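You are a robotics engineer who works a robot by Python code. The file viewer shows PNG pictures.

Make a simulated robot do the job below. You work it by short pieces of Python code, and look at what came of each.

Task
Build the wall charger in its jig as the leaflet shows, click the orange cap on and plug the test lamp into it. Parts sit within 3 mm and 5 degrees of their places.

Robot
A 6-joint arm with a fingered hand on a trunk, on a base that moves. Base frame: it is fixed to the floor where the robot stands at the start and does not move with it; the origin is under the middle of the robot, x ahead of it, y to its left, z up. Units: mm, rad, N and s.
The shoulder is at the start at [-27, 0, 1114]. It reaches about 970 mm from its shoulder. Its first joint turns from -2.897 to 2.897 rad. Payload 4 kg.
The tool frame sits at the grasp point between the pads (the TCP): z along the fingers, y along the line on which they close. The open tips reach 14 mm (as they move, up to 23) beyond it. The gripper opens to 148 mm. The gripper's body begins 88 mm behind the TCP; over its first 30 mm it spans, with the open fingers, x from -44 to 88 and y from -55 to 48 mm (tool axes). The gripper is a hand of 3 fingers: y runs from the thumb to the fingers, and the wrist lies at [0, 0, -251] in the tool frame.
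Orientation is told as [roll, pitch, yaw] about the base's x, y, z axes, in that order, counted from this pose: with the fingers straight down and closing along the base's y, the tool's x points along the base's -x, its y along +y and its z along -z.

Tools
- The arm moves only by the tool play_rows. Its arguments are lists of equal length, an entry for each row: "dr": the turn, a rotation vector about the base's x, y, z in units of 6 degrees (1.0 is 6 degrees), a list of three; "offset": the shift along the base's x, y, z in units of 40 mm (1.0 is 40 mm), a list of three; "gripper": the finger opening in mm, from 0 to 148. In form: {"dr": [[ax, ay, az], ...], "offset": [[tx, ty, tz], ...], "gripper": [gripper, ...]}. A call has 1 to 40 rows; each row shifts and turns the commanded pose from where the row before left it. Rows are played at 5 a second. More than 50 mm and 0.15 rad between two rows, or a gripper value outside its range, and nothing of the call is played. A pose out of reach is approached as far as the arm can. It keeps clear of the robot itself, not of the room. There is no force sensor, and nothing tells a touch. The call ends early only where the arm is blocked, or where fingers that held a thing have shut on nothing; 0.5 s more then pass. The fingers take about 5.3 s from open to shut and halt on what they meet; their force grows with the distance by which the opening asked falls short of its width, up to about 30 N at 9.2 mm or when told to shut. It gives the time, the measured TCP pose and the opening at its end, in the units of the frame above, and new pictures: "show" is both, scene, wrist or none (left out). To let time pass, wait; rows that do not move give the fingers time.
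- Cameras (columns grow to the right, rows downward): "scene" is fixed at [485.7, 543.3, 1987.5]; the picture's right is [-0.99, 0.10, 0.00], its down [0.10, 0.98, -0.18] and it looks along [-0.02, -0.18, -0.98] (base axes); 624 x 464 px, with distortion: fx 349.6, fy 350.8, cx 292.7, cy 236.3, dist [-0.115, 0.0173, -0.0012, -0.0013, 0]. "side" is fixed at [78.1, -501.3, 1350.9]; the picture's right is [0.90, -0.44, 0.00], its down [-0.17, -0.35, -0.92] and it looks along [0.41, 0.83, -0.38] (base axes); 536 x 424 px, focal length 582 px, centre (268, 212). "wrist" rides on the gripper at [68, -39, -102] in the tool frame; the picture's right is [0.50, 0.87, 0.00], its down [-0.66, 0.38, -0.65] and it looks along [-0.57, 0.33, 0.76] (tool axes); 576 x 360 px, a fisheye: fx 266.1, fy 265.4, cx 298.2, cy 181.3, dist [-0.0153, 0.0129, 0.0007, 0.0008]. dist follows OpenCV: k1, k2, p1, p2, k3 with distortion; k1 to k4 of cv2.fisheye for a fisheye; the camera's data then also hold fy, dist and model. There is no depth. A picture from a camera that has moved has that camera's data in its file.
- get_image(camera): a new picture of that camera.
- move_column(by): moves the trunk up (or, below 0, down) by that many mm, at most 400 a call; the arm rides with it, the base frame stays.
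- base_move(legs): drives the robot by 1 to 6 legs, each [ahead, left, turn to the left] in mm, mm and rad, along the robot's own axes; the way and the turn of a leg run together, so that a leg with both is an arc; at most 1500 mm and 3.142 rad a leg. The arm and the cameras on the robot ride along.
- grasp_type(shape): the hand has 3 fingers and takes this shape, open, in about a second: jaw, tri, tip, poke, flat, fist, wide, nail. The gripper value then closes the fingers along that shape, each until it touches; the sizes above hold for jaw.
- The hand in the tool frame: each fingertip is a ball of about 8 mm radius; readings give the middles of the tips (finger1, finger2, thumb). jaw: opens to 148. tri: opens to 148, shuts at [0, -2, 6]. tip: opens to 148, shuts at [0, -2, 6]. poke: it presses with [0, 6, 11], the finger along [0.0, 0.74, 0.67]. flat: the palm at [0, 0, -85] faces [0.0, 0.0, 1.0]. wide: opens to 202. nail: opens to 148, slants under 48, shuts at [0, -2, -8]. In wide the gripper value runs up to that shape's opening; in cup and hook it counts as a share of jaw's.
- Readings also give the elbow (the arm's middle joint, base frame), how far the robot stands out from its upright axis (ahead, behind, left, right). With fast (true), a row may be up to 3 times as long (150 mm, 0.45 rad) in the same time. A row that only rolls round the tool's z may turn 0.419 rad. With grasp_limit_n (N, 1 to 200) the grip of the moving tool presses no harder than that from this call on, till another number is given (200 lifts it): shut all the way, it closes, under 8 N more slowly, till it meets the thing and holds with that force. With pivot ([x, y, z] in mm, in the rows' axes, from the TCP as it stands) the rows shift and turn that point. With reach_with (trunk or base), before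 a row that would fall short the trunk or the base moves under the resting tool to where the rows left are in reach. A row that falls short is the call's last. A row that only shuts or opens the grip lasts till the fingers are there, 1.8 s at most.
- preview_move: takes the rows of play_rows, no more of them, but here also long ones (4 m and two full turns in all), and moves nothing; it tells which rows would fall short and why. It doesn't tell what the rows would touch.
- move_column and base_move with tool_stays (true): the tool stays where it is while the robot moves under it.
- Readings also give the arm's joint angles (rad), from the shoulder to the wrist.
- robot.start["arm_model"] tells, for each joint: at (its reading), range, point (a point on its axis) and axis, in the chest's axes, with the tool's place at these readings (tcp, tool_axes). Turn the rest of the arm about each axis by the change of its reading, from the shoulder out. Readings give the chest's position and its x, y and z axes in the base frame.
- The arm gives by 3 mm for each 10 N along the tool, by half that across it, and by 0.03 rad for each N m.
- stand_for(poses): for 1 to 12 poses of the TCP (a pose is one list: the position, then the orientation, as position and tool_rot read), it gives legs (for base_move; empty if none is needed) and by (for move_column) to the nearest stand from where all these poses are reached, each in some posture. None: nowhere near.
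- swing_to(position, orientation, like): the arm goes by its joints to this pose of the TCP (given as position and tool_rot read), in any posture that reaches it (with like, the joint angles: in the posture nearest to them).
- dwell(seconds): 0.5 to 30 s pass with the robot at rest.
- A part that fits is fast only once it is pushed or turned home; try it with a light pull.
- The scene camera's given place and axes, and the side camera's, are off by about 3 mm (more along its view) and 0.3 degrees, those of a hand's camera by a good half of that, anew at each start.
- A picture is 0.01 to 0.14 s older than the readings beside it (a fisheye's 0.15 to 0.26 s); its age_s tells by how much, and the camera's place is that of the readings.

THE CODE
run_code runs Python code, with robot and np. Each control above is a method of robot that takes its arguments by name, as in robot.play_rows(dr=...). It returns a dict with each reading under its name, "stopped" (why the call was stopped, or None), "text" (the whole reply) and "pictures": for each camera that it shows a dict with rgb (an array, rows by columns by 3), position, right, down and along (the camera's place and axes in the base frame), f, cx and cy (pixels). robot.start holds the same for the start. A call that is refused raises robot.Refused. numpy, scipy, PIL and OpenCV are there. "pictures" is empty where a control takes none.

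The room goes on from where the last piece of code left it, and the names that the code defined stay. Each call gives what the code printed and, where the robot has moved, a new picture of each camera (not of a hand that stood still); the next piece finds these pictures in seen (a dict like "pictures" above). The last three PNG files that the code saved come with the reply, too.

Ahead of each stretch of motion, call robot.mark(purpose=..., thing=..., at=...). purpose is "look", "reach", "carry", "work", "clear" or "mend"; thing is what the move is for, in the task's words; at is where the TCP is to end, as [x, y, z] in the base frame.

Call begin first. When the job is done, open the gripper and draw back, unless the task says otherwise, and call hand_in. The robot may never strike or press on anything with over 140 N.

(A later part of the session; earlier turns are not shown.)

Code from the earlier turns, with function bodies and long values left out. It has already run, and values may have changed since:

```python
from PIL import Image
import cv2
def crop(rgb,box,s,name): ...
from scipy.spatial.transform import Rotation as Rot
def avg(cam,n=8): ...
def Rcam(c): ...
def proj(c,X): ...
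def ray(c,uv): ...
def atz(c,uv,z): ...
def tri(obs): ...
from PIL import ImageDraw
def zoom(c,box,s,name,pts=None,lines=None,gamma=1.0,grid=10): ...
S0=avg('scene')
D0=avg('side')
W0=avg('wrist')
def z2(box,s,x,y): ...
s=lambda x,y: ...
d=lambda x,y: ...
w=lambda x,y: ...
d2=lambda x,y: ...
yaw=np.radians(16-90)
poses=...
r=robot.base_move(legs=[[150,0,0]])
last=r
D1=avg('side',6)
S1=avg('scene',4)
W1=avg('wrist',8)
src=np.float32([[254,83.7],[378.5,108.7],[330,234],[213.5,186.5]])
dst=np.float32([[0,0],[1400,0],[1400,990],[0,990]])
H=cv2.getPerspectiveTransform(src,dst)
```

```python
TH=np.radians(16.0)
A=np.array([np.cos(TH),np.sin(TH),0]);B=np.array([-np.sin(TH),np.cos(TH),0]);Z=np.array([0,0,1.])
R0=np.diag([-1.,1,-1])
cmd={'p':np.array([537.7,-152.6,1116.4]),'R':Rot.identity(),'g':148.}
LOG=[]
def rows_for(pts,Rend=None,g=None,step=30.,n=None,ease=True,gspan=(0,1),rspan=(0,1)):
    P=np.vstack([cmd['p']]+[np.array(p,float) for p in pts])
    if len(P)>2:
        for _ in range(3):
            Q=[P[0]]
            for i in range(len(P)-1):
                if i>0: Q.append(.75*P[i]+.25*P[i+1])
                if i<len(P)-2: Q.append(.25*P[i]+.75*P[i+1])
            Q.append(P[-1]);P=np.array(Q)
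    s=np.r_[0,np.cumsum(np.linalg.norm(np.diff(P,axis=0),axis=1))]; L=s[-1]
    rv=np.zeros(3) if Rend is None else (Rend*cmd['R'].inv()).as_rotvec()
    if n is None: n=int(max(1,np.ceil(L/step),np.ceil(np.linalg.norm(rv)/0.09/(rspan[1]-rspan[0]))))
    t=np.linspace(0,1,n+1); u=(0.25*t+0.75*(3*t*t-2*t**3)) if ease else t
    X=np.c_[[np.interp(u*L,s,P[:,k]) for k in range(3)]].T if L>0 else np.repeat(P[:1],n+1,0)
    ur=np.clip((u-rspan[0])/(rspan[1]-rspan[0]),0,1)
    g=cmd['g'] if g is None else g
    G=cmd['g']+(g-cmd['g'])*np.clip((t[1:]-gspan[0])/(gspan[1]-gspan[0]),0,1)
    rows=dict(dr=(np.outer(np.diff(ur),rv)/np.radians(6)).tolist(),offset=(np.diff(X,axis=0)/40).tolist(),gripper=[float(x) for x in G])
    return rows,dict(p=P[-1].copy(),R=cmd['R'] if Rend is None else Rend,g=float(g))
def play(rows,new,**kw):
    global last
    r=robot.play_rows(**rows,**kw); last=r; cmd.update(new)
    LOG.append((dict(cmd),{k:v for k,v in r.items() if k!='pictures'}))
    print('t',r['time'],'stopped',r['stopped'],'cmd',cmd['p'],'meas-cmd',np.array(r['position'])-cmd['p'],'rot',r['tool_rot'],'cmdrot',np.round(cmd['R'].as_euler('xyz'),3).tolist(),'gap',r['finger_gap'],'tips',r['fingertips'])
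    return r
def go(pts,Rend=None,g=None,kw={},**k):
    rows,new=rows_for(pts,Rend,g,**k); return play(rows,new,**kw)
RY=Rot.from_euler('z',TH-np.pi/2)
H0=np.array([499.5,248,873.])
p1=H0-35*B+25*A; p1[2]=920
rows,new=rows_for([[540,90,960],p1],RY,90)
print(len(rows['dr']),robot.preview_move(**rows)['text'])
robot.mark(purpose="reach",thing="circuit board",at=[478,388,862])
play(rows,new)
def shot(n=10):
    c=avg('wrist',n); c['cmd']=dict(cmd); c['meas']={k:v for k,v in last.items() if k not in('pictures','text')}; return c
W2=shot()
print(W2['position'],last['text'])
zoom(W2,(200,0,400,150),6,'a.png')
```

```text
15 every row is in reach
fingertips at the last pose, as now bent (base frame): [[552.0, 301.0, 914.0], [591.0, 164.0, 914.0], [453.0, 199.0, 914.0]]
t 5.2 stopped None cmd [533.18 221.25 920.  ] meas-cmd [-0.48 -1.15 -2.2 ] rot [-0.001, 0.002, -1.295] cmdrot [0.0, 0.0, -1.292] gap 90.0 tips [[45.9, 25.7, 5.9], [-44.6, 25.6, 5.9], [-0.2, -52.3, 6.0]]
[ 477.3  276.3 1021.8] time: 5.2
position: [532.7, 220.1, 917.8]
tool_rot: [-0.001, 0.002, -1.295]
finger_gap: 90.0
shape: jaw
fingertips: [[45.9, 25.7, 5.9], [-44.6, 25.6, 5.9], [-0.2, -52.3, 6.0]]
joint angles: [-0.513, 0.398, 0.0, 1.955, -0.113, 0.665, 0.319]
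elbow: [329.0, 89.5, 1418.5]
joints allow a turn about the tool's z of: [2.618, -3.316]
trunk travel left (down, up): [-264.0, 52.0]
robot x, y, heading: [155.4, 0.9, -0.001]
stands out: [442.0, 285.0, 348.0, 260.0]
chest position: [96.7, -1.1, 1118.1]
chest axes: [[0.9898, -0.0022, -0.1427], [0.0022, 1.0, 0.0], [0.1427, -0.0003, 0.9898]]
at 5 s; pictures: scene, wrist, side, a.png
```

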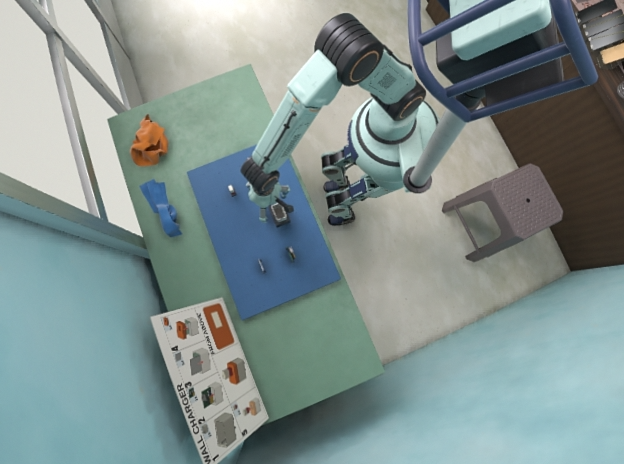

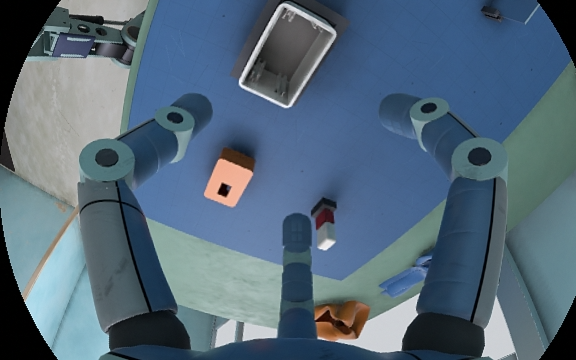

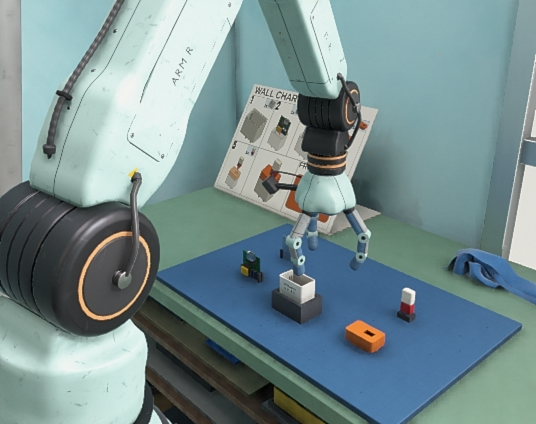

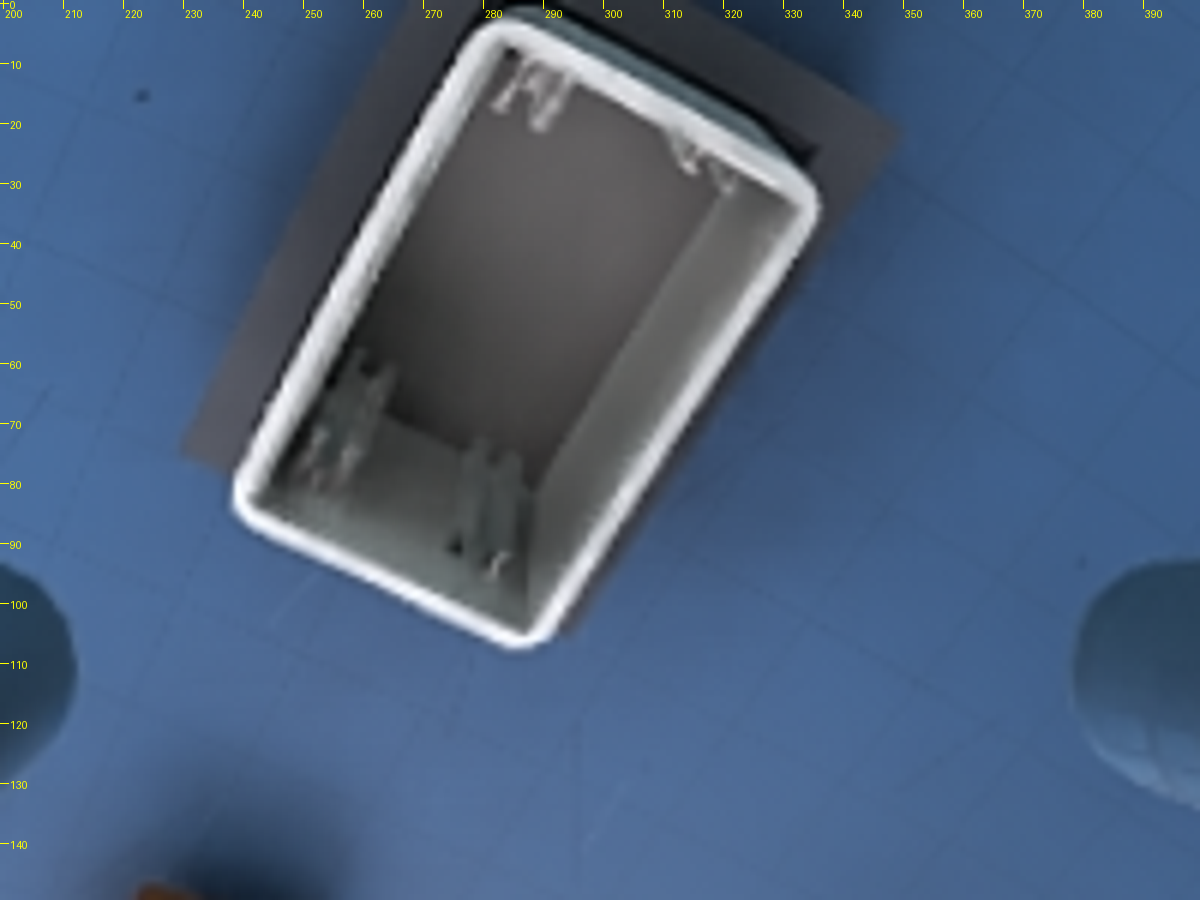

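```python
W2b=shot(24); W2['rgb']=W2b['rgb']; print(W2b['position'],W2b['right'].tolist(),W2['right'].tolist())
def T(a,b,z): return np.array([H0[0],H0[1],0])+a*A+b*B+z*Z
def toT(X): X=np.array(X,float); return np.array([(X-H0)@A,(X-H0)@B,X[2]])
def rect(c,O,U,V,ur,vr,s,name=None,gamma=1.,grid=5,gain=1.):
    # image right = U, image up = V
    us=np.arange(ur[0],ur[1],1/s)+.5/s; vs=np.arange(vr[1],vr[0],-1/s)-.5/s
    uu,vv=np.meshgrid(us,vs); X=O+uu.reshape(-1,1)*U+vv.reshape(-1,1)*V
    q=proj(c,X).astype(np.float32).reshape(len(vs),len(us),2)
    im=cv2.remap(c['rgb'],q[...,0],q[...,1],cv2.INTER_CUBIC)
    im=np.clip(gain*255*(im/255.)**gamma,0,255).astype(np.uint8)
    im=Image.fromarray(im); d=ImageDraw.Draw(im)
    for u in range(int(np.ceil(ur[0]/grid))*grid,int(ur[1])+1,grid):
        x=(u-ur[0])*s; d.text((x+2,2),str(u),fill='yellow')
        for v in range(int(np.ceil(vr[0]/grid))*grid,int(vr[1])+1,grid):
            y=(vr[1]-v)*s; d.line([(x-3,y),(x+3,y)],fill='yellow'); d.line([(x,y-3),(x,y+3)],fill='yellow'); d.text((2,y-10),str(v),fill='yellow')
    if name: im.save(name)
    return im
rect(W2,T(0,0,873),-B,A,(-35,35),(-25,25),18,'a.png',gamma=.7)
zoom(W2,(235,45,305,112),16,'b.png',gamma=.6,grid=5)
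zoom(W2,(270,0,340,45),16,'c.png',gamma=.8,grid=5)
```

```text
[ 477.3  276.3 1021.8] [0.6976, 0.7165, 0.0012] [0.6976, 0.7165, 0.0012]
at 5 s; pictures: a.png, b.png, c.png
```

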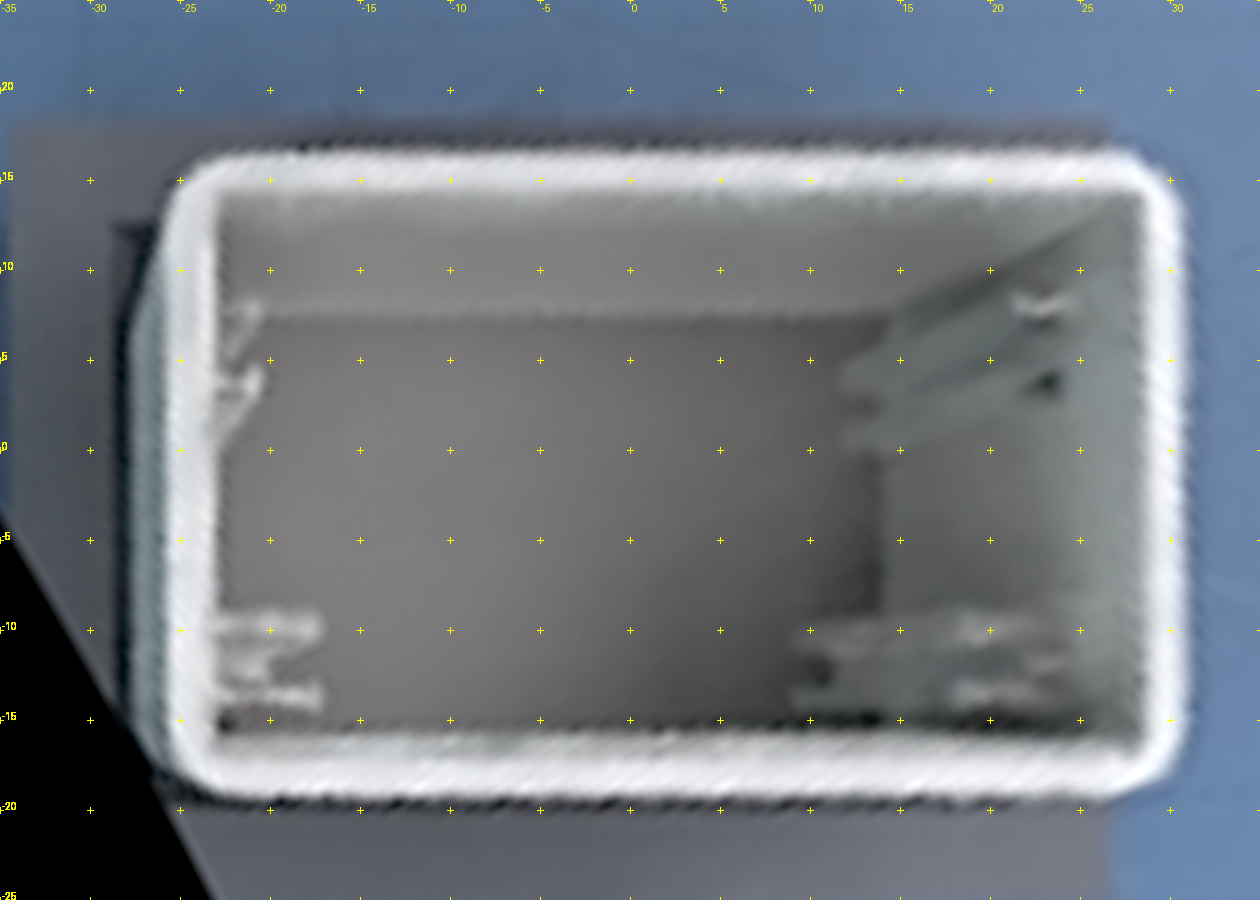

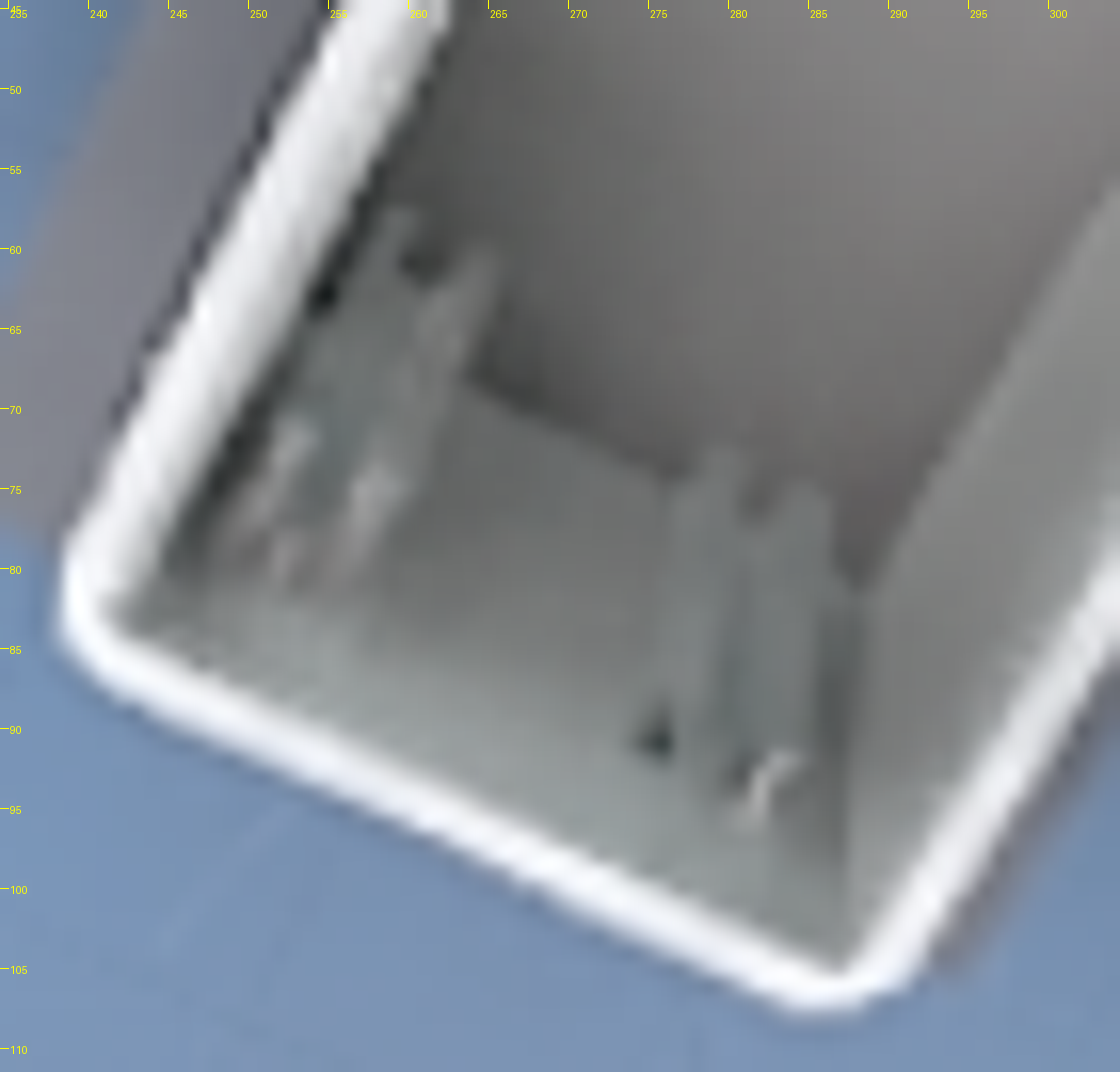

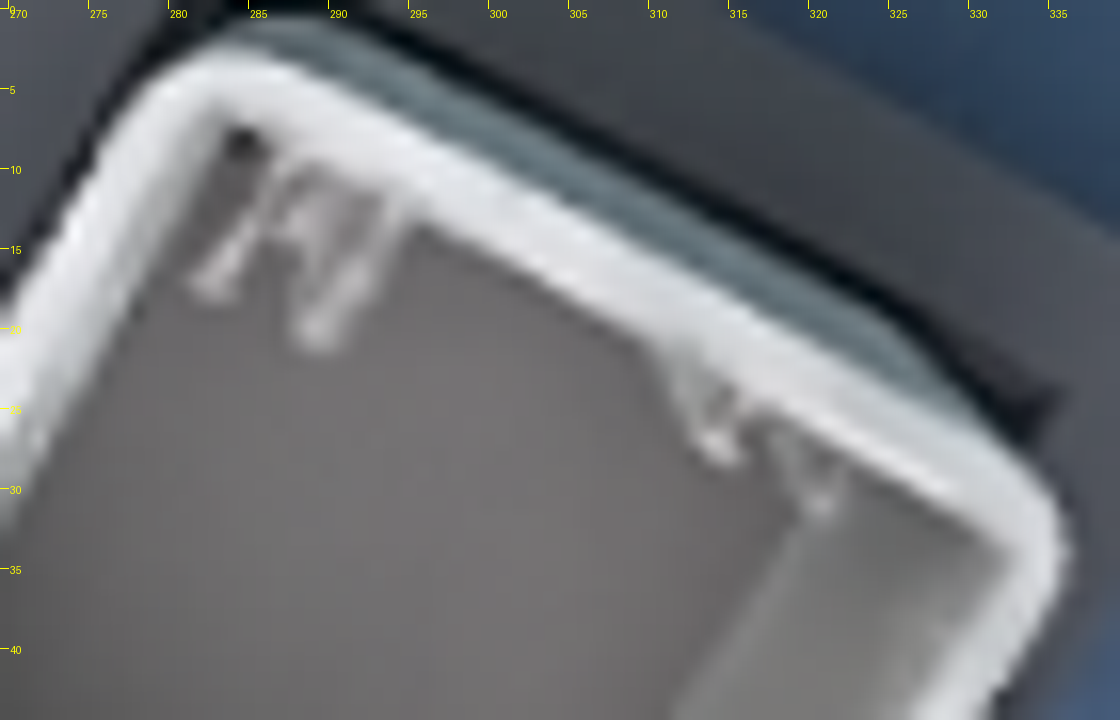

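```python
robot.mark(purpose="reach",thing="circuit board",at=[478,388,862])
go([T(18,105,900)],g=66,n=6)
W3=shot(20); print(toT(W3['position']))
rect(W3,T(18,140,860),-B,A,(-35,35),(-25,25),18,'a.png',gamma=.7)
zoom(W3,(230,0,400,140),7,'b.png',gamma=.7)
```

```text
t 6.9 stopped None cmd [487.86 353.89 900.  ] meas-cmd [-1.36 -0.99 -0.9 ] rot [0.0, 0.0, -1.293] cmdrot [0.0, 0.0, -1.292] gap 66.2 tips [[35.0, 20.1, 5.2], [-34.9, 20.2, 6.2], [-0.7, -40.5, 5.4]]
[ -21.53  172.   1001.4 ]
at 7 s; pictures: scene, wrist, side, a.png, b.png
```

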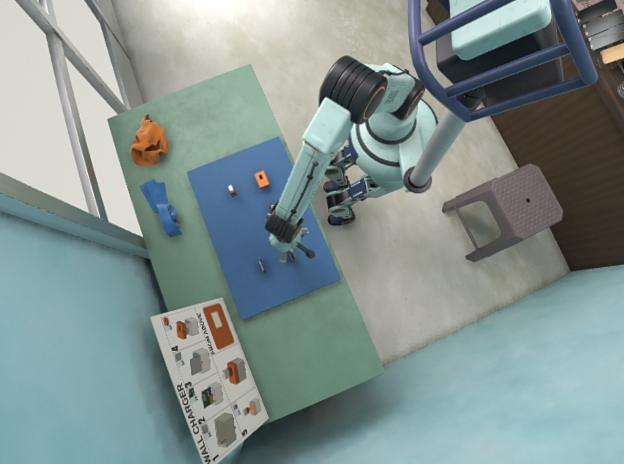

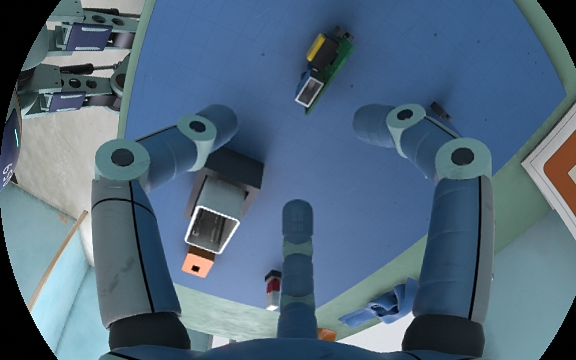

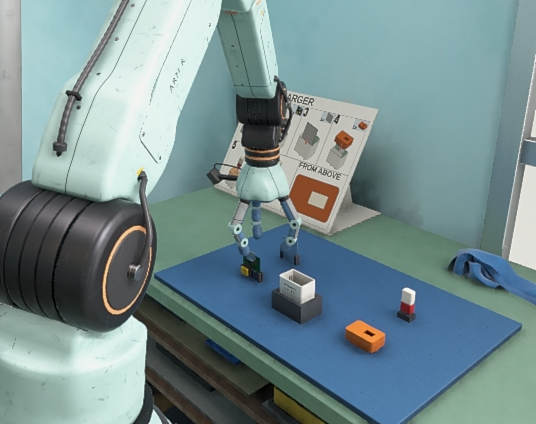

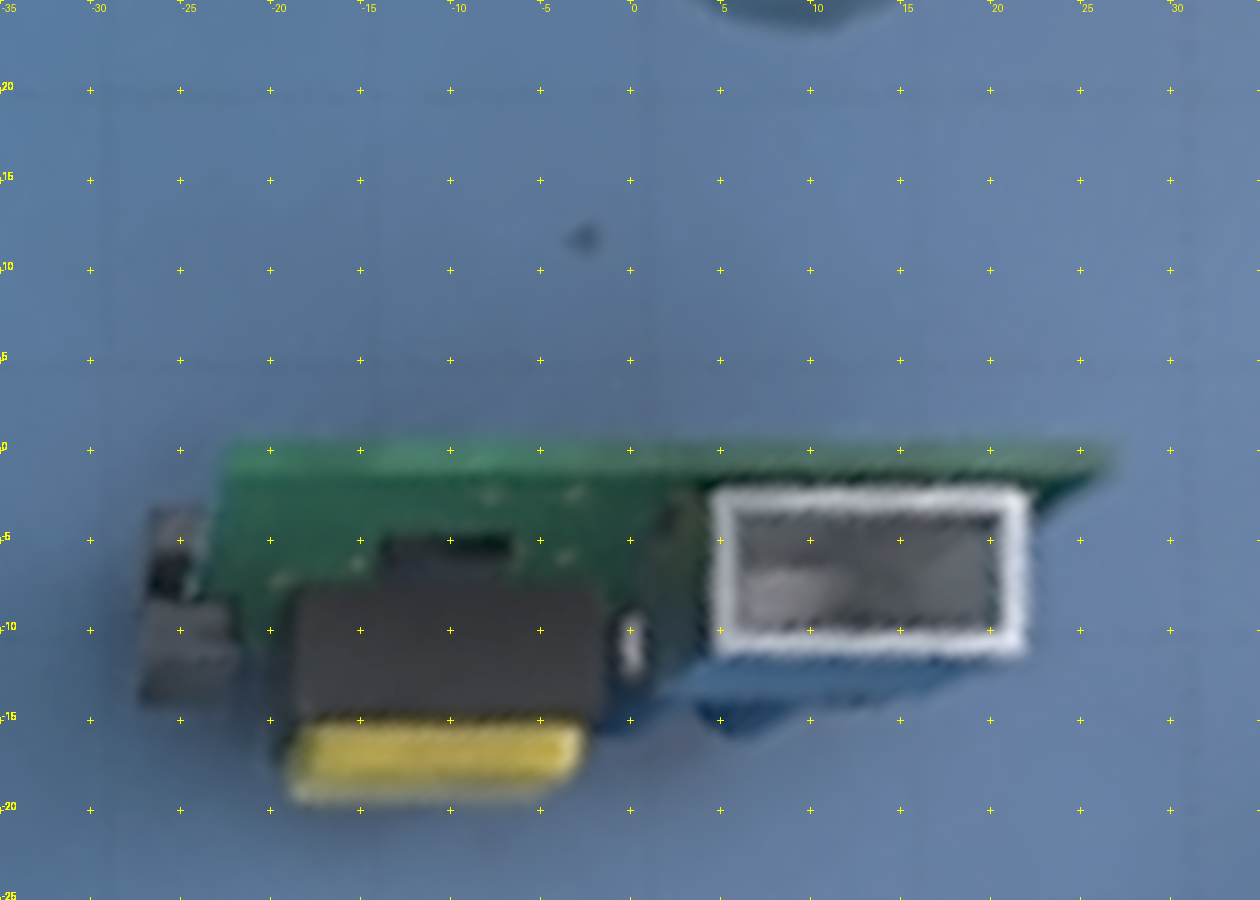

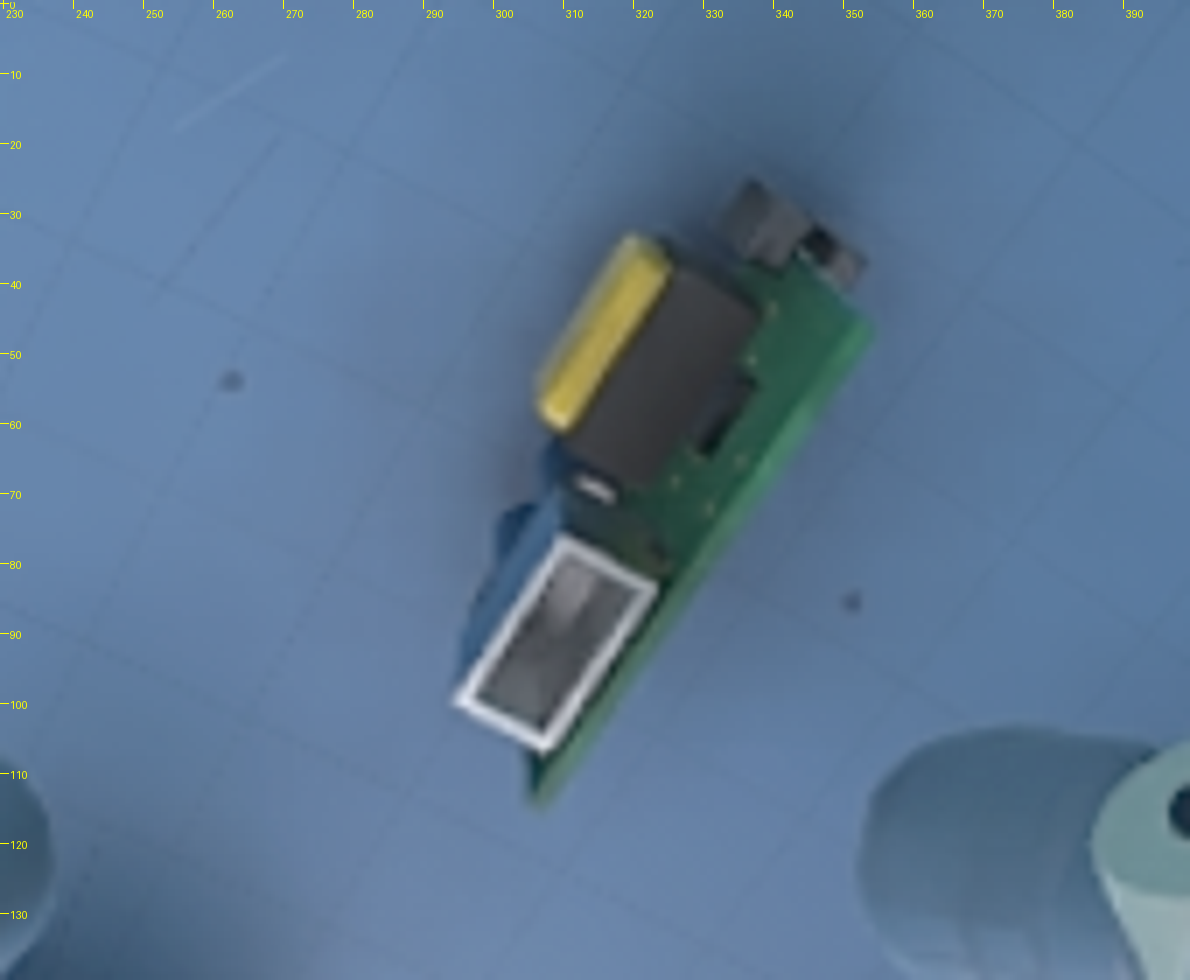

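```python
from scipy import ndimage as ndi
def specks(c,sig=1.2,thr=2.0):
    g=c['rgb'].astype(float); L=g.mean(2)
    blue=(g[...,2]>g[...,0]+25)&(g[...,2]>g[...,1]+12)&(L>50)
    blue=ndi.binary_erosion(ndi.binary_closing(blue,iterations=2),iterations=5)
    Hxx=ndi.gaussian_filter(L,sig,order=(0,2));Hyy=ndi.gaussian_filter(L,sig,order=(2,0));Hxy=ndi.gaussian_filter(L,sig,order=(1,1))
    lam=((Hxx+Hyy)/2-np.sqrt(((Hxx-Hyy)/2)**2+Hxy**2))*sig**2
    Lp=Hxx+Hyy
    pk=(lam==ndi.maximum_filter(lam,5))&(lam>thr)&blue
    out=[]
    for v,u in zip(*np.nonzero(pk)):
        du=(Lp[v,u-1]-Lp[v,u+1])/(2*(Lp[v,u-1]-2*Lp[v,u]+Lp[v,u+1])); dv=(Lp[v-1,u]-Lp[v+1,u])/(2*(Lp[v-1,u]-2*Lp[v,u]+Lp[v+1,u]))
        out.append((u+du,v+dv,lam[v,u]))
    return out
for n,c in [('W0',W0),('W1',W1),('W2',W2),('W3',W3),('D1',D1),('S1',S1)]:
    print(n)
    for u,v,l in specks(c,1.1,0.9):
        t=toT(atz(c,(u,v),807))
        if abs(t[1])<280 and -115<t[0]<255: print('   ',round(u,1),round(v,1),round(l,1),t[:2])
zoom(W3,(170,135,300,320),6,'a.png')
zoom(W2,(190,135,350,260),7,'b.png')
```

```text
W0
    354.5 136.1 1.5 [ -83.94 -212.3 ]
    401.1 148.7 1.1 [ -83.51 -111.6 ]
    444.0 164.0 1.6 [-77.23   6.21]
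    478.3 190.5 1.2 [-33.95 162.32]
    484.8 190.5 1.0 [-39.16 185.27]
    461.0 195.0 1.0 [ -7.96 116.16]
    454.5 198.3 1.5 [  6.58 103.89]
    305.7 203.1 1.4 [ 104.08 -253.81]
    370.1 203.9 3.8 [  72.74 -110.68]
    452.2 207.1 1.2 [ 35.48 118.18]
    310.1 215.7 1.6 [ 141.67 -232.96]
    441.8 225.7 1.3 [107.32 135.34]
    436.3 228.1 10.6 [119.24 123.29]
    297.1 228.7 1.4 [ 195.68 -250.72]
    436.3 232.0 5.7 [134.9 134.8]
    445.3 238.2 1.1 [156.4 188.3]
    296.4 242.8 2.7 [ 253.54 -238.41]
W1
    394.3 57.8 1.0 [ -95.91 -242.51]
    407.8 70.2 1.1 [ -84.19 -211.75]
    448.4 119.7 2.6 [-25.61 -87.64]
    465.9 126.8 1.5 [-25.83 -38.22]
    531.2 125.6 1.1 [-97.31 149.14]
    461.5 129.6 2.0 [-16.6  -44.78]
    449.0 132.7 1.3 [ -0.51 -69.95]
    368.1 139.9 1.9 [  64.5  -227.66]
    347.9 154.6 2.6 [ 106.08 -253.34]
    417.2 157.3 2.3 [  73.6  -109.82]
    351.0 170.1 1.0 [ 140.06 -233.86]
    519.9 177.5 1.6 [ 39.66 242.1 ]
    334.1 189.0 3.1 [ 196.68 -250.48]
    478.5 190.5 1.0 [115.23 120.99]
    484.8 190.5 1.1 [110.01 143.25]
    388.8 197.3 1.7 [ 191.56 -119.76]
    455.7 197.7 1.3 [152.9   63.51]
    452.3 207.1 1.1 [184.53  76.23]
W2
    223.2 15.6 5.9 [-56.53  -8.39]
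    527.3 15.2 1.2 [163.29 159.51]
    531.9 18.1 1.3 [170.15 162.48]
    520.7 20.9 2.8 [161.03 148.74]
    206.7 65.4 1.1 [-52.18 -53.59]
    531.1 69.2 4.5 [212.61 126.85]
    412.0 82.9 3.6 [108.88  22.36]
    194.7 84.5 1.0 [-56.03 -74.84]
    474.0 91.6 4.2 [170.    57.82]
    189.4 95.1 1.4 [-57.29 -86.76]
    379.9 93.3 1.9 [90.2  -3.05]
    199.1 94.9 3.3 [-48.68 -82.68]
    392.3 94.6 1.3 [100.74   2.55]
    184.6 95.2 1.2 [-61.67 -88.81]
    389.0 96.3 1.8 [99.12 -0.51]
    204.2 97.7 3.1 [-43.32 -83.19]
    383.4 101.3 1.2 [97.93 -7.4 ]
    209.1 103.8 3.6 [-36.92 -86.97]
    380.7 105.7 1.2 [ 98.5  -12.31]
    210.9 110.9 1.8 [-32.83 -93.05]
    379.5 111.3 0.9 [101.13 -17.41]
    209.5 117.0 1.0 [-31.93 -99.64]
    148.9 122.7 1.5 [ -90.02 -134.07]
    500.6 123.3 3.8 [231.01  57.24]
    391.8 125.0 1.2 [120.7  -21.99]
    462.3 125.6 1.0 [188.43  23.  ]
    138.6 127.4 1.0 [-100.72 -145.04]
    416.1 140.2 4.5 [154.87 -20.77]
    422.3 139.6 2.6 [160.41 -16.25]
    423.7 143.2 2.5 [164.98 -18.52]
    436.0 151.0 1.0 [185.29 -17.32]
    435.4 155.8 1.3 [189.56 -22.19]
    156.1 159.0 1.3 [ -73.05 -176.62]
    175.4 163.1 1.6 [ -49.95 -170.71]
    156.0 166.7 1.2 [ -71.17 -187.91]
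    301.7 170.9 4.6 [  74.77 -113.28]
    447.3 180.3 1.7 [232.76 -37.76]
    453.5 185.4 1.0 [248.22 -38.46]
    450.2 190.0 1.2 [250.57 -46.04]
    133.8 201.3 1.4 [ -94.35 -266.92]
    127.3 203.8 1.4 [-104.24 -278.89]
    137.6 206.2 1.5 [ -87.84 -273.74]
    294.4 214.4 3.5 [ 100.89 -175.44]
    299.6 214.2 3.0 [ 106.18 -172.13]
    381.8 213.7 2.0 [ 195.98 -122.21]
    287.6 216.8 6.5 [  95.82 -183.35]
    305.3 216.8 4.2 [ 114.54 -172.67]
    284.6 220.7 3.4 [  96.12 -191.74]
    308.9 221.4 2.8 [ 122.81 -177.96]
    309.4 230.7 1.4 [ 133.21 -193.56]
    248.5 230.5 1.9 [  64.53 -233.51]
    296.7 231.9 1.2 [ 120.08 -203.8 ]
    296.9 241.2 0.9 [ 130.51 -221.68]
    283.2 243.4 7.0 [ 116.91 -235.55]
    309.9 243.5 5.8 [ 148.7  -217.64]
    269.7 249.3 2.0 [ 106.98 -258.3 ]
    325.3 264.8 1.3 [ 199.8  -254.94]
W3
    435.0 34.1 8.3 [ 78.39 205.74]
    253.2 40.0 1.1 [-32.5  126.33]
    478.0 41.2 6.1 [113.45 228.89]
    528.1 53.0 4.1 [165.99 263.43]
    262.7 54.0 7.9 [-21.42 119.83]
    535.2 62.0 5.0 [180.95 265.09]
    305.8 74.2 3.6 [ 14.18 121.1 ]
    542.0 72.8 3.3 [198.26 265.69]
    148.7 76.3 1.0 [-101.46   64.27]
    298.4 85.3 2.1 [ 13.93 110.37]
    351.2 85.7 6.3 [ 48.92 131.36]
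    291.2 104.6 1.1 [17.27 93.23]
    211.7 105.3 1.0 [-40.16  62.39]
    362.1 107.9 1.0 [ 67.71 120.33]
    231.6 111.4 1.5 [-22.88  64.8 ]
    355.8 113.7 2.1 [ 66.47 113.12]
    235.0 117.4 2.0 [-18.08  60.93]
    485.5 119.4 4.0 [178.84 183.96]
    243.1 121.2 0.9 [-10.54  60.79]
    353.3 123.5 1.0 [ 70.12 104.56]
    436.8 125.1 0.9 [137.06 146.56]
    169.3 127.6 2.0 [-69.85  24.05]
    354.0 128.1 0.9 [ 73.27 101.28]
    165.9 129.0 2.6 [-72.69  21.  ]
    163.0 130.5 1.1 [-75.14  18.06]
    367.5 130.5 1.1 [ 84.83 105.7 ]
    158.6 131.8 1.6 [-79.06  14.6 ]
    155.7 133.3 1.0 [-81.61  11.67]
    151.3 134.6 0.9 [-85.73   8.05]
    148.3 136.1 1.0 [-88.57   4.86]
    368.8 137.4 1.0 [ 90.14 100.75]
    219.8 138.4 1.1 [-22.43  35.25]
    378.3 138.3 1.0 [ 98.24 104.67]
    402.8 144.2 2.1 [122.42 112.54]
    395.3 148.4 2.7 [119.25 105.07]
    402.6 149.4 2.9 [126.3  108.09]
    418.1 151.4 0.9 [141.74 115.09]
    406.7 160.7 1.2 [139.35 100.72]
    417.3 162.0 1.1 [150.28 105.62]
    173.0 166.2 1.0 [-55.95 -18.51]
    172.8 170.5 1.7 [-54.99 -24.34]
    171.6 174.3 1.6 [-55.14 -30.12]
    147.6 182.1 1.1 [-80.07 -56.67]
    439.6 182.6 2.1 [195.12 100.4 ]
    436.7 187.6 1.9 [197.92  93.59]
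    296.6 200.1 2.4 [73.42  3.11]
    299.5 200.7 1.2 [76.49  3.83]
    440.5 200.3 0.9 [219.25  82.79]
    394.6 202.2 2.3 [168.47  52.37]
    307.2 203.7 5.0 [85.75  3.92]
    331.6 203.1 2.1 [107.52  17.41]
    138.9 204.8 1.4 [ -87.14 -103.06]
    286.5 204.4 2.7 [67.38 -7.71]
    284.1 209.7 2.5 [ 69.07 -16.27]
    310.4 208.9 3.1 [92.8  -1.22]
    152.0 205.2 1.7 [-69.92 -93.05]
    311.2 214.5 1.3 [98.2  -8.37]
    151.1 217.9 1.9 [ -68.35 -119.23]
    154.7 220.0 3.8 [ -63.05 -120.31]
    426.5 218.7 1.9 [228.41  51.75]
    155.9 226.4 1.8 [ -59.82 -133.42]
    297.1 231.6 1.1 [ 99.79 -42.26]
    283.3 232.2 3.5 [ 86.39 -51.44]
    311.0 232.9 4.3 [115.43 -36.38]
    388.4 245.7 1.6 [222.01 -12.4 ]
    161.8 249.8 1.1 [ -44.92 -188.36]
    162.9 256.9 1.1 [ -40.74 -208.75]
    252.1 254.8 2.3 [  73.43 -117.31]
    164.4 263.7 1.4 [ -35.96 -229.91]
    283.4 263.7 1.4 [ 119.69 -115.39]
    311.0 264.6 4.3 [153.98 -98.32]
    285.0 272.1 0.9 [ 132.64 -135.55]
    311.5 273.8 2.7 [ 168.99 -120.91]
    286.0 276.4 0.9 [ 140.17 -146.62]
    311.6 279.8 1.6 [ 179.57 -137.29]
    311.7 288.4 1.2 [ 196.14 -163.43]
    239.0 296.2 1.2 [ 105.58 -261.56]
D1
    285.9 244.5 1.3 [169.69 204.48]
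    294.9 243.2 2.6 [188.36 195.98]
    281.0 250.6 10.3 [141.86 190.13]
    281.0 256.0 8.2 [124.7  171.79]
    355.0 259.1 1.6 [227.04  61.09]
    220.8 260.2 1.3 [ 21.49 239.92]
    287.4 259.6 1.0 [123.43 151.6 ]
    227.3 265.9 1.2 [ 15.91 211.73]
    241.7 287.0 1.5 [-15.95 128.67]
    200.2 296.1 1.7 [-92.26 153.57]
    267.2 320.1 1.6 [-54.54  15.03]
    372.9 320.0 2.5 [  77.36 -103.65]
    275.9 323.0 2.2 [-49.64  -1.1 ]
    260.2 325.0 3.2 [-73.14  11.86]
    487.0 327.1 2.8 [ 200.13 -242.71]
    459.6 335.3 2.2 [ 145.65 -225.24]
    345.9 344.5 0.9 [  -9.03 -118.92]
    459.3 350.1 3.0 [ 110.09 -246.11]
    323.0 351.0 2.3 [ -48.12 -106.37]
    415.3 353.1 1.2 [  53.08 -204.99]
    430.0 354.0 3.5 [  67.89 -221.46]
    308.9 358.9 2.1 [ -78.5  -105.65]
    333.8 369.9 1.9 [ -70.11 -148.55]
    360.2 392.0 2.6 [ -78.98 -205.76]
    372.8 408.0 1.0 [ -91.3  -237.74]
S1
    239.4 165.6 1.1 [  67.28 -226.6 ]
    218.5 172.6 1.3 [ 146.2  -230.52]
    269.6 191.1 1.9 [  0.9  -96.69]
    216.1 205.9 1.2 [ 195.   -117.18]
    285.0 234.0 1.0 [ 7.49 66.31]
    260.7 260.2 5.5 [117.35 119.37]
    262.8 263.3 2.1 [114.64 131.91]
    258.6 266.1 2.9 [131.32 135.11]
    264.2 270.9 5.8 [119.41 157.64]
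    280.6 279.3 1.0 [ 78.33 204.31]
    251.3 285.0 1.4 [176.82 185.37]
at 7 s; pictures: a.png, b.png
```

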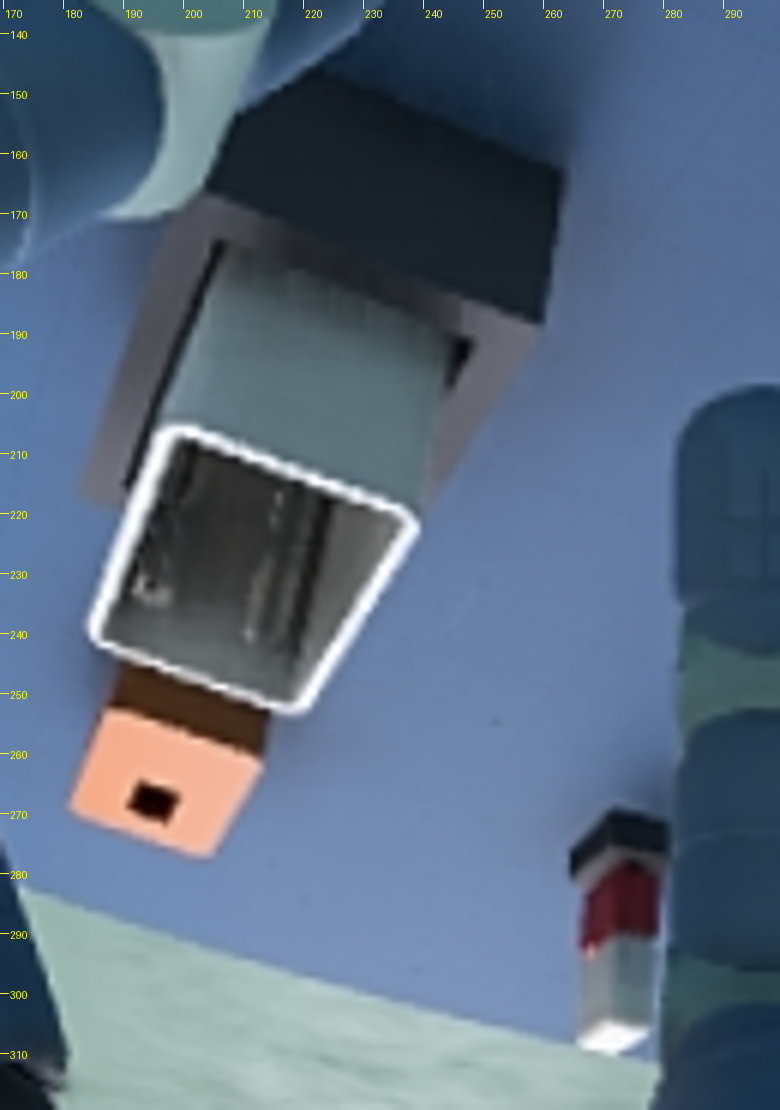

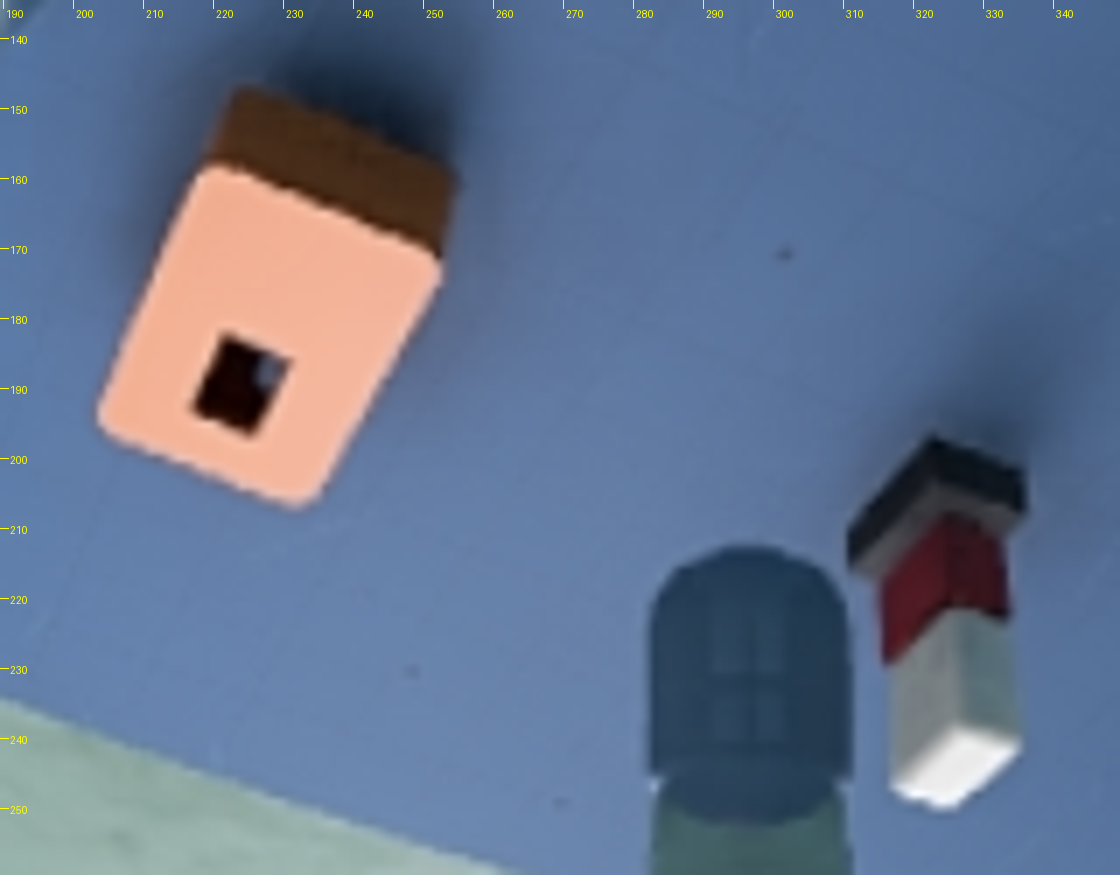

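```python
# hand-eye nominal
def toolR(m): return Rot.from_euler('xyz',m['tool_rot']).as_matrix()@R0
W0['meas']=robot.start; W0['cmd']=dict(p=np.array([383.7,-151.2,1116.]),R=Rot.identity())
W1['meas']=dict(position=[538.1,-152.9,1116.2],tool_rot=[-0.001,0,-0.002]); W1['cmd']=dict(p=np.array([537.7,-152.6,1116.4]),R=Rot.identity())
Ms=[Rcam(c)@toolR(c['meas']) for c in (W0,W1,W2,W3)]
RCT=Rot.from_matrix(Ms).mean().as_matrix(); print(np.round(RCT,4).tolist())
PCT=np.array([68,-39.2,-102.])
for c in (W0,W1,W2,W3):
    Rt=Rcam(c).T@RCT
    print(np.round(Rot.from_matrix(Rt@R0.T@c['cmd']['R'].as_matrix().T).as_rotvec()*1000,1), np.round((Rot.from_euler('xyz',c['meas']['tool_rot'])*c['cmd']['R'].inv()).as_rotvec()*1000,1), c['position']-Rt@PCT-c['cmd']['p'], np.array(c['meas']['position'])-c['cmd']['p'])
CAM={'W0':W0,'W1':W1,'W2':W2,'W3':W3,'D1':D1,'S1':S1}
PAR={};PRI={}
def addp(n,v,sd,mean=None):
    PAR[n]=np.array(v,float); PRI[n]=(np.array(v if mean is None else mean,float),np.array(sd,float)*np.ones(len(v)))
addp('he',np.zeros(6),[1.8,1.8,1.8,3,3,3]); addp('D',np.zeros(6),[4,4,4,5,5,5]); addp('S',np.zeros(6),[4,4,5,5,5,5])
addp('mat',[809.],[20])
def meas_pose(c):
    Rt=Rot.from_matrix([Rcam(c).T@RCT,toolR(c['meas'])]).mean().as_matrix()
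    return (c['position']-Rt@PCT+np.array(c['meas']['position']))/2,Rt
def addshot(n,c):
    CAM[n]=c; c['tp'],c['tR']=meas_pose(c); addp(n,np.zeros(6),[.5,.5,.5,1.2,1.2,1.2])
for n in ['W0','W1','W2','W3']: addshot(n,CAM[n])
def rv(v): return Rot.from_rotvec(np.array(v)/1000).as_matrix()
def toolpose(n,P=PAR):
    c=CAM[n]; return c['tp']+P[n][:3],rv(P[n][3:])@c['tR']
def cam(n,P=PAR):
    c=dict(CAM[n])
    if n[0]=='W':
        p,Rt=toolpose(n,P); c['position']=p+Rt@(PCT+P['he'][:3]); R=(Rt@rv(P['he'][3:])@RCT.T).T
    else:
        q=P[n[0]]; R=(rv(q[3:])@Rcam(c).T).T; c['position']=c['position']+q[:3]
    c['right'],c['down'],c['along']=R; return c
SP={'s1':dict(W0=(370.1,203.9),W1=(417.2,157.3),W2=(301.7,170.9),W3=(252.1,254.8),D1=(372.9,320.0)),
's2':dict(W0=(354.5,136.1),W1=(407.8,70.2),D1=(360.2,392.0)),'s3':dict(W0=(401.1,148.7),D1=(308.9,358.9)),'s4':dict(W0=(444,164),D1=(260.2,325.0)),
's5':dict(W1=(347.9,154.6),W2=(269.7,249.3),W3=(239.0,296.2),D1=(459.3,350.1)),'s6':dict(W1=(368.1,139.9),W2=(248.5,230.5),D1=(430,354),S1=(239.4,165.6)),
's7':dict(W1=(351,170.1),D1=(459.6,335.3),S1=(218.5,172.6)),'s8':dict(W1=(334.1,189.0),W2=(325.3,264.8),D1=(487,327.1)),'s9':dict(W1=(388.8,197.3),W2=(381.8,213.7),S1=(216.1,205.9)),
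's10':dict(W2=(223.2,15.6),D1=(275.9,323.0)),'s11':dict(W3=(262.7,54.0),D1=(241.7,287.0)),'s12':dict(W3=(435,34.1),S1=(280.6,279.3)),'s13':dict(W3=(485.5,119.4),S1=(251.3,285.0)),
's14':dict(W3=(351.2,85.7)),'s15':dict(W3=(478,41.2)),'s16':dict(W2=(412,82.9)),'s17':dict(W2=(474,91.6)),'s18':dict(W2=(531.1,69.2)),'s19':dict(W2=(500.6,123.3))}
for k,o in SP.items():
    n=list(o)[0]; addp(k,toT(atz(CAM[n],o[n],809))[:2],[50,50])
MODEL={};EDG={}
def residuals(P,detail=False):
    cs={n:cam(n,P) for n in CAM}; out={}
    for n in cs:
        ks=[k for k in SP if n in SP[k]]
        if ks: out['sp',n]=((proj(cs[n],[T(*P[k],P['mat'][0]) for k in ks])-np.array([SP[k][n] for k in ks]))/0.25).ravel()
    for (n,m),E in EDG.items():
        segs=MODEL[m](P,n); c=cs[n]; R=np.array([c['right'],c['down'],c['along']])
        for k,(rays,wt) in E.items():
            a,b=segs[k]; nn=np.cross(a-c['position'],b-c['position']); nn/=np.linalg.norm(nn)
            out[n,m,k]=(rays@(R@nn))*c['f']/wt
    if detail: return out
    return np.concatenate(list(out.values()))
def solve(keys=None,verbose=True):
    keys=list(PAR) if keys is None else keys
    ix=np.cumsum([0]+[len(PAR[k]) for k in keys])
    def unp(x):
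        P=dict(PAR); P.update({k:x[ix[i]:ix[i+1]] for i,k in enumerate(keys)}); return P
    m=np.concatenate([PRI[k][0] for k in keys]); sd=np.concatenate([PRI[k][1] for k in keys])
    def f(x):
        r=residuals(unp(x)); r=np.sign(r)*np.sqrt(8*(np.sqrt(1+r*r/4)-1)+1e-18); return np.r_[r,(x-m)/sd]
    x=np.concatenate([PAR[k] for k in keys])
    for it in range(5):
        r=f(x); J=np.array([(f(x+1e-3*e)-r)/1e-3 for e in np.eye(len(x))]).T
        dx=np.linalg.lstsq(J,-r,rcond=None)[0]; t=1
        while (f(x+t*dx)**2).sum()>(r**2).sum() and t>.01: t/=2
        if (f(x+t*dx/2)**2).sum()<(f(x+t*dx)**2).sum(): t/=2
        x=x+t*dx
        if np.abs(t*dx).max()<.02: break
    PAR.update(unp(x)); s=np.sqrt(np.diag(np.linalg.inv(J.T@J)))
    global SD; SD={k:s[ix[i]:ix[i+1]] for i,k in enumerate(keys)}
    if verbose: print('rms',np.sqrt(np.mean(residuals(PAR)**2)))
def show(*ks):
    for k in ks: print(k,PAR[k],'+-',SD.get(k))
solve(); show('he','D','S','mat','W0','W1','W2','W3')
for k,v in residuals(PAR,True).items(): print(k,v*.25)
```

```text
[[0.4993, 0.8664, -0.0004], [-0.6555, 0.3774, -0.6541], [-0.5666, 0.3268, 0.7564]]
[-1.7 -0.7  0.6] [-1.  0.  0.] [-0.05  0.47 -1.22] [ 0.  -0.3  1. ]
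[-1.   1.6 -2.4] [-1.  0. -2.] [-0.38  0.34 -0.35] [ 0.4 -0.3 -0.2]
[ 1.3  0.1 -3.3] [ 1.6  1.5 -3.5] [ 0.35  0.44 -0.28] [-0.48 -1.15 -2.2 ]
[-0.4  0.5 -1.9] [ 0.   0.  -1.5] [-0.19 -1.2  -0.61] [-1.36 -0.99 -0.9 ]
rms 0.4371069022661628
he [-0.64  1.47  0.82 -2.94 -4.03 -2.24] +- [1.04 1.06 1.64 1.88 1.75 1.91]
D [-1.69 -3.41  2.24 -0.43 -1.71 -1.87] +- [2.32 2.2  2.47 2.07 2.01 2.14]
S [-0.7  -0.2   2.55 -1.68  0.27 -4.89] +- [3.32 3.26 3.35 2.78 2.87 2.69]
mat [812.48] +- [1.95]
W0 [ 0.4  -0.16  0.06 -0.25 -0.87 -0.59] +- [0.44 0.45 0.47 1.04 1.09 1.09]
W1 [-0.4   0.25  0.1   0.67  0.4   0.71] +- [0.45 0.45 0.46 1.05 1.1  1.07]
W2 [-0.17  0.   -0.15 -0.25  0.03 -0.19] +- [0.41 0.42 0.41 1.12 1.12 1.08]
W3 [ 0.2  -0.04 -0.08  0.08 -0.07  0.4 ] +- [0.42 0.44 0.43 1.1  1.16 1.06]
('sp', 'W0') [-0.04  0.12 -0.02  0.04 -0.11  0.06 -0.02 -0.09]
('sp', 'W1') [-0.05 -0.05  0.06 -0.04  0.03 -0.11 -0.06 -0.35  0.2   0.52  0.06 -0.02 -0.02  0.13]
('sp', 'W2') [-0.07 -0.08  0.03  0.18  0.03 -0.06 -0.05  0.06 -0.04 -0.09  0.04  0.    0.   -0.    0.    0.    0.    0.    0.    0.  ]
('sp', 'W3') [ 0.03 -0.    0.05 -0.02 -0.    0.01 -0.06  0.03  0.04 -0.01 -0.   -0.    0.   -0.  ]
('sp', 'D1') [ 0.05 -0.09  0.03  0.01 -0.09  0.02  0.01 -0.09 -0.07  0.03  0.02 -0.13  0.07  0.26  0.04 -0.12 -0.04  0.15 -0.02 -0.02]
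('sp', 'S1') [-0.22  0.11  0.23 -0.18 -0.04 -0.08  0.03  0.3   0.   -0.14]
at 7 s; pictures: none, as the robot has not moved
```

```python
RT=np.array([A,B,Z]).T
def frame(q): # a,b,z,yaw(mrad)[,ra,rb]
    R=RT@rv([q[4] if len(q)>4 else 0,q[5] if len(q)>5 else 0,q[3]]); return T(*q[:3]),R
def place(segs,fr):
    o,R=fr; return {k:(o+R@np.array(a,float),o+R@np.array(b,float)) for k,(a,b) in segs.items()}
def rectsegs(pre,ca,cb,z,ha,hb,m):
    return {pre+'F':((ca-ha,cb-hb+m,z),(ca-ha,cb+hb-m,z)),pre+'B':((ca+ha,cb-hb+m,z),(ca+ha,cb+hb-m,z)),pre+'L':((ca-ha+m,cb+hb,z),(ca+ha-m,cb+hb,z)),pre+'R':((ca-ha+m,cb-hb,z),(ca+ha-m,cb-hb,z))}
POSE={}
def getfr(P,m,n): return frame(P[POSE.get((m,n),m)])
def housing(P,n):
    d=P['hd']; s=rectsegs('o',0,0,0,d[0],d[1],4); s.update(rectsegs('i',0,0,0,d[0]-d[2],d[1]-d[2],2)); return place(s,getfr(P,'hous',n))
def jig(P,n):
    d=P['jd']; s=rectsegs('t',0,0,0,d[0],d[1],2); s.update(rectsegs('b',0,0,P['mat'][0]-P['jig'][2],d[0],d[1],2))
    for k,sa,sb in [('FL',-1,1),('FR',-1,-1),('BL',1,1),('BR',1,-1)]: s['v'+k]=((sa*d[0],sb*d[1],-3),(sa*d[0],sb*d[1],-26))
    return place(s,getfr(P,'jig',n))
def board(P,n):
    hw,ht,h=P['bd']; sa,sb,sz,sha,shb=P['sd']
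    s={'tB':((ht,-hw+2,0),(ht,hw-2,0)),'tF':((-ht,2,0),(-ht,hw-2,0)),'vRF':((-ht,-hw,-1),(-ht,-hw,-9)),'vRB':((ht,-hw,-2),(ht,-hw,-24)),'vLF':((-ht,hw,-2),(-ht,hw,-24)),'vLB':((ht,hw,-2),(ht,hw,-24)),'tL':((-ht*.6,hw,0),(ht*.6,hw,0)),
       'vLF2':((-ht,hw,-24),(-ht,hw,-h+1)),'vLB2':((ht,hw,-24),(ht,hw,-h+1)),'vRB2':((ht,-hw,-24),(ht,-hw,-h+2)),'bF':((-ht,-hw+1,-h),(-ht,hw-1,-h)),'bL':((-ht*.6,hw,-h),(ht*.6,hw,-h))}
    s.update(rectsegs('s',sa,sb,sz,sha,shb,1.2)); return place(s,getfr(P,'board',n))
def cap(P,n):
    d=P['cd']; s=rectsegs('t',0,0,0,d[0],d[1],4); s.update(rectsegs('b',0,0,-d[2],d[0],d[1],4)); h=P['ch']; s.update(rectsegs('h',h[0],h[1],0,h[2],h[3],1.5)); return place(s,getfr(P,'cap',n))
MODEL.update(hous=housing,jig=jig,board=board,cap=cap)
addp('hous',[-1.3,-2,877,0],[20,20,20,100]); addp('hd',[17.4,27.4,2.1],[3,3,1])
addp('jig',[-1.3,-2,845,0],[20,20,20,100]); addp('jd',[24,34],[5,5])
addp('board',[16.5,139,864,0,0,0],[20,20,20,100,5,15]); addp('bd',[24,.8,50],[3,.2,5]); addp('sd',[-7,-9.8,3,4.5,8.3],[3,3,3,1,1])
addp('cap',[12,-141,836,0],[20,20,20,100]); addp('cd',[17.4,27.4,17],[3,3,5]); addp('ch',[1,-9,4,8],[3,3,3,3])
def overlay(n,ms,name,s=None,pad=12,gamma=.8,keys=None):
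    c=cam(n); L=[v for m in ms for k,v in MODEL[m](PAR,n).items() if keys is None or k in keys]
    q=proj(c,np.array(L).reshape(-1,3)); box=tuple(int(x) for x in np.r_[q.min(0)-pad,q.max(0)+pad])
    s=s or max(1,int(700/max(box[2]-box[0],box[3]-box[1]))); zoom(c,box,s,name,lines=L,gamma=gamma); return Image.open(name).copy()
def sheet(ims,name,cols=2):
    w=max(i.width for i in ims);h=max(i.height for i in ims); S=Image.new('RGB',(w*cols,h*(-(-len(ims)//cols))))
    for k,i in enumerate(ims): S.paste(i,(k%cols*w,k//cols*h))
    S.save(name)
def ov(lst,name,cols=2,**k): sheet([overlay(n,ms,'/tmp/t.bmp',**k) for n,ms in lst],name,cols)
ov([('W2',['hous','jig']),('W3',['hous','jig']),('D1',['hous','jig']),('W0',['hous','jig'])],'a.png')
ov([('W3',['board']),('D1',['board']),('W2',['cap']),('D1',['cap'])],'b.png')
```

```text
at 7 s; pictures: a.png, b.png
```

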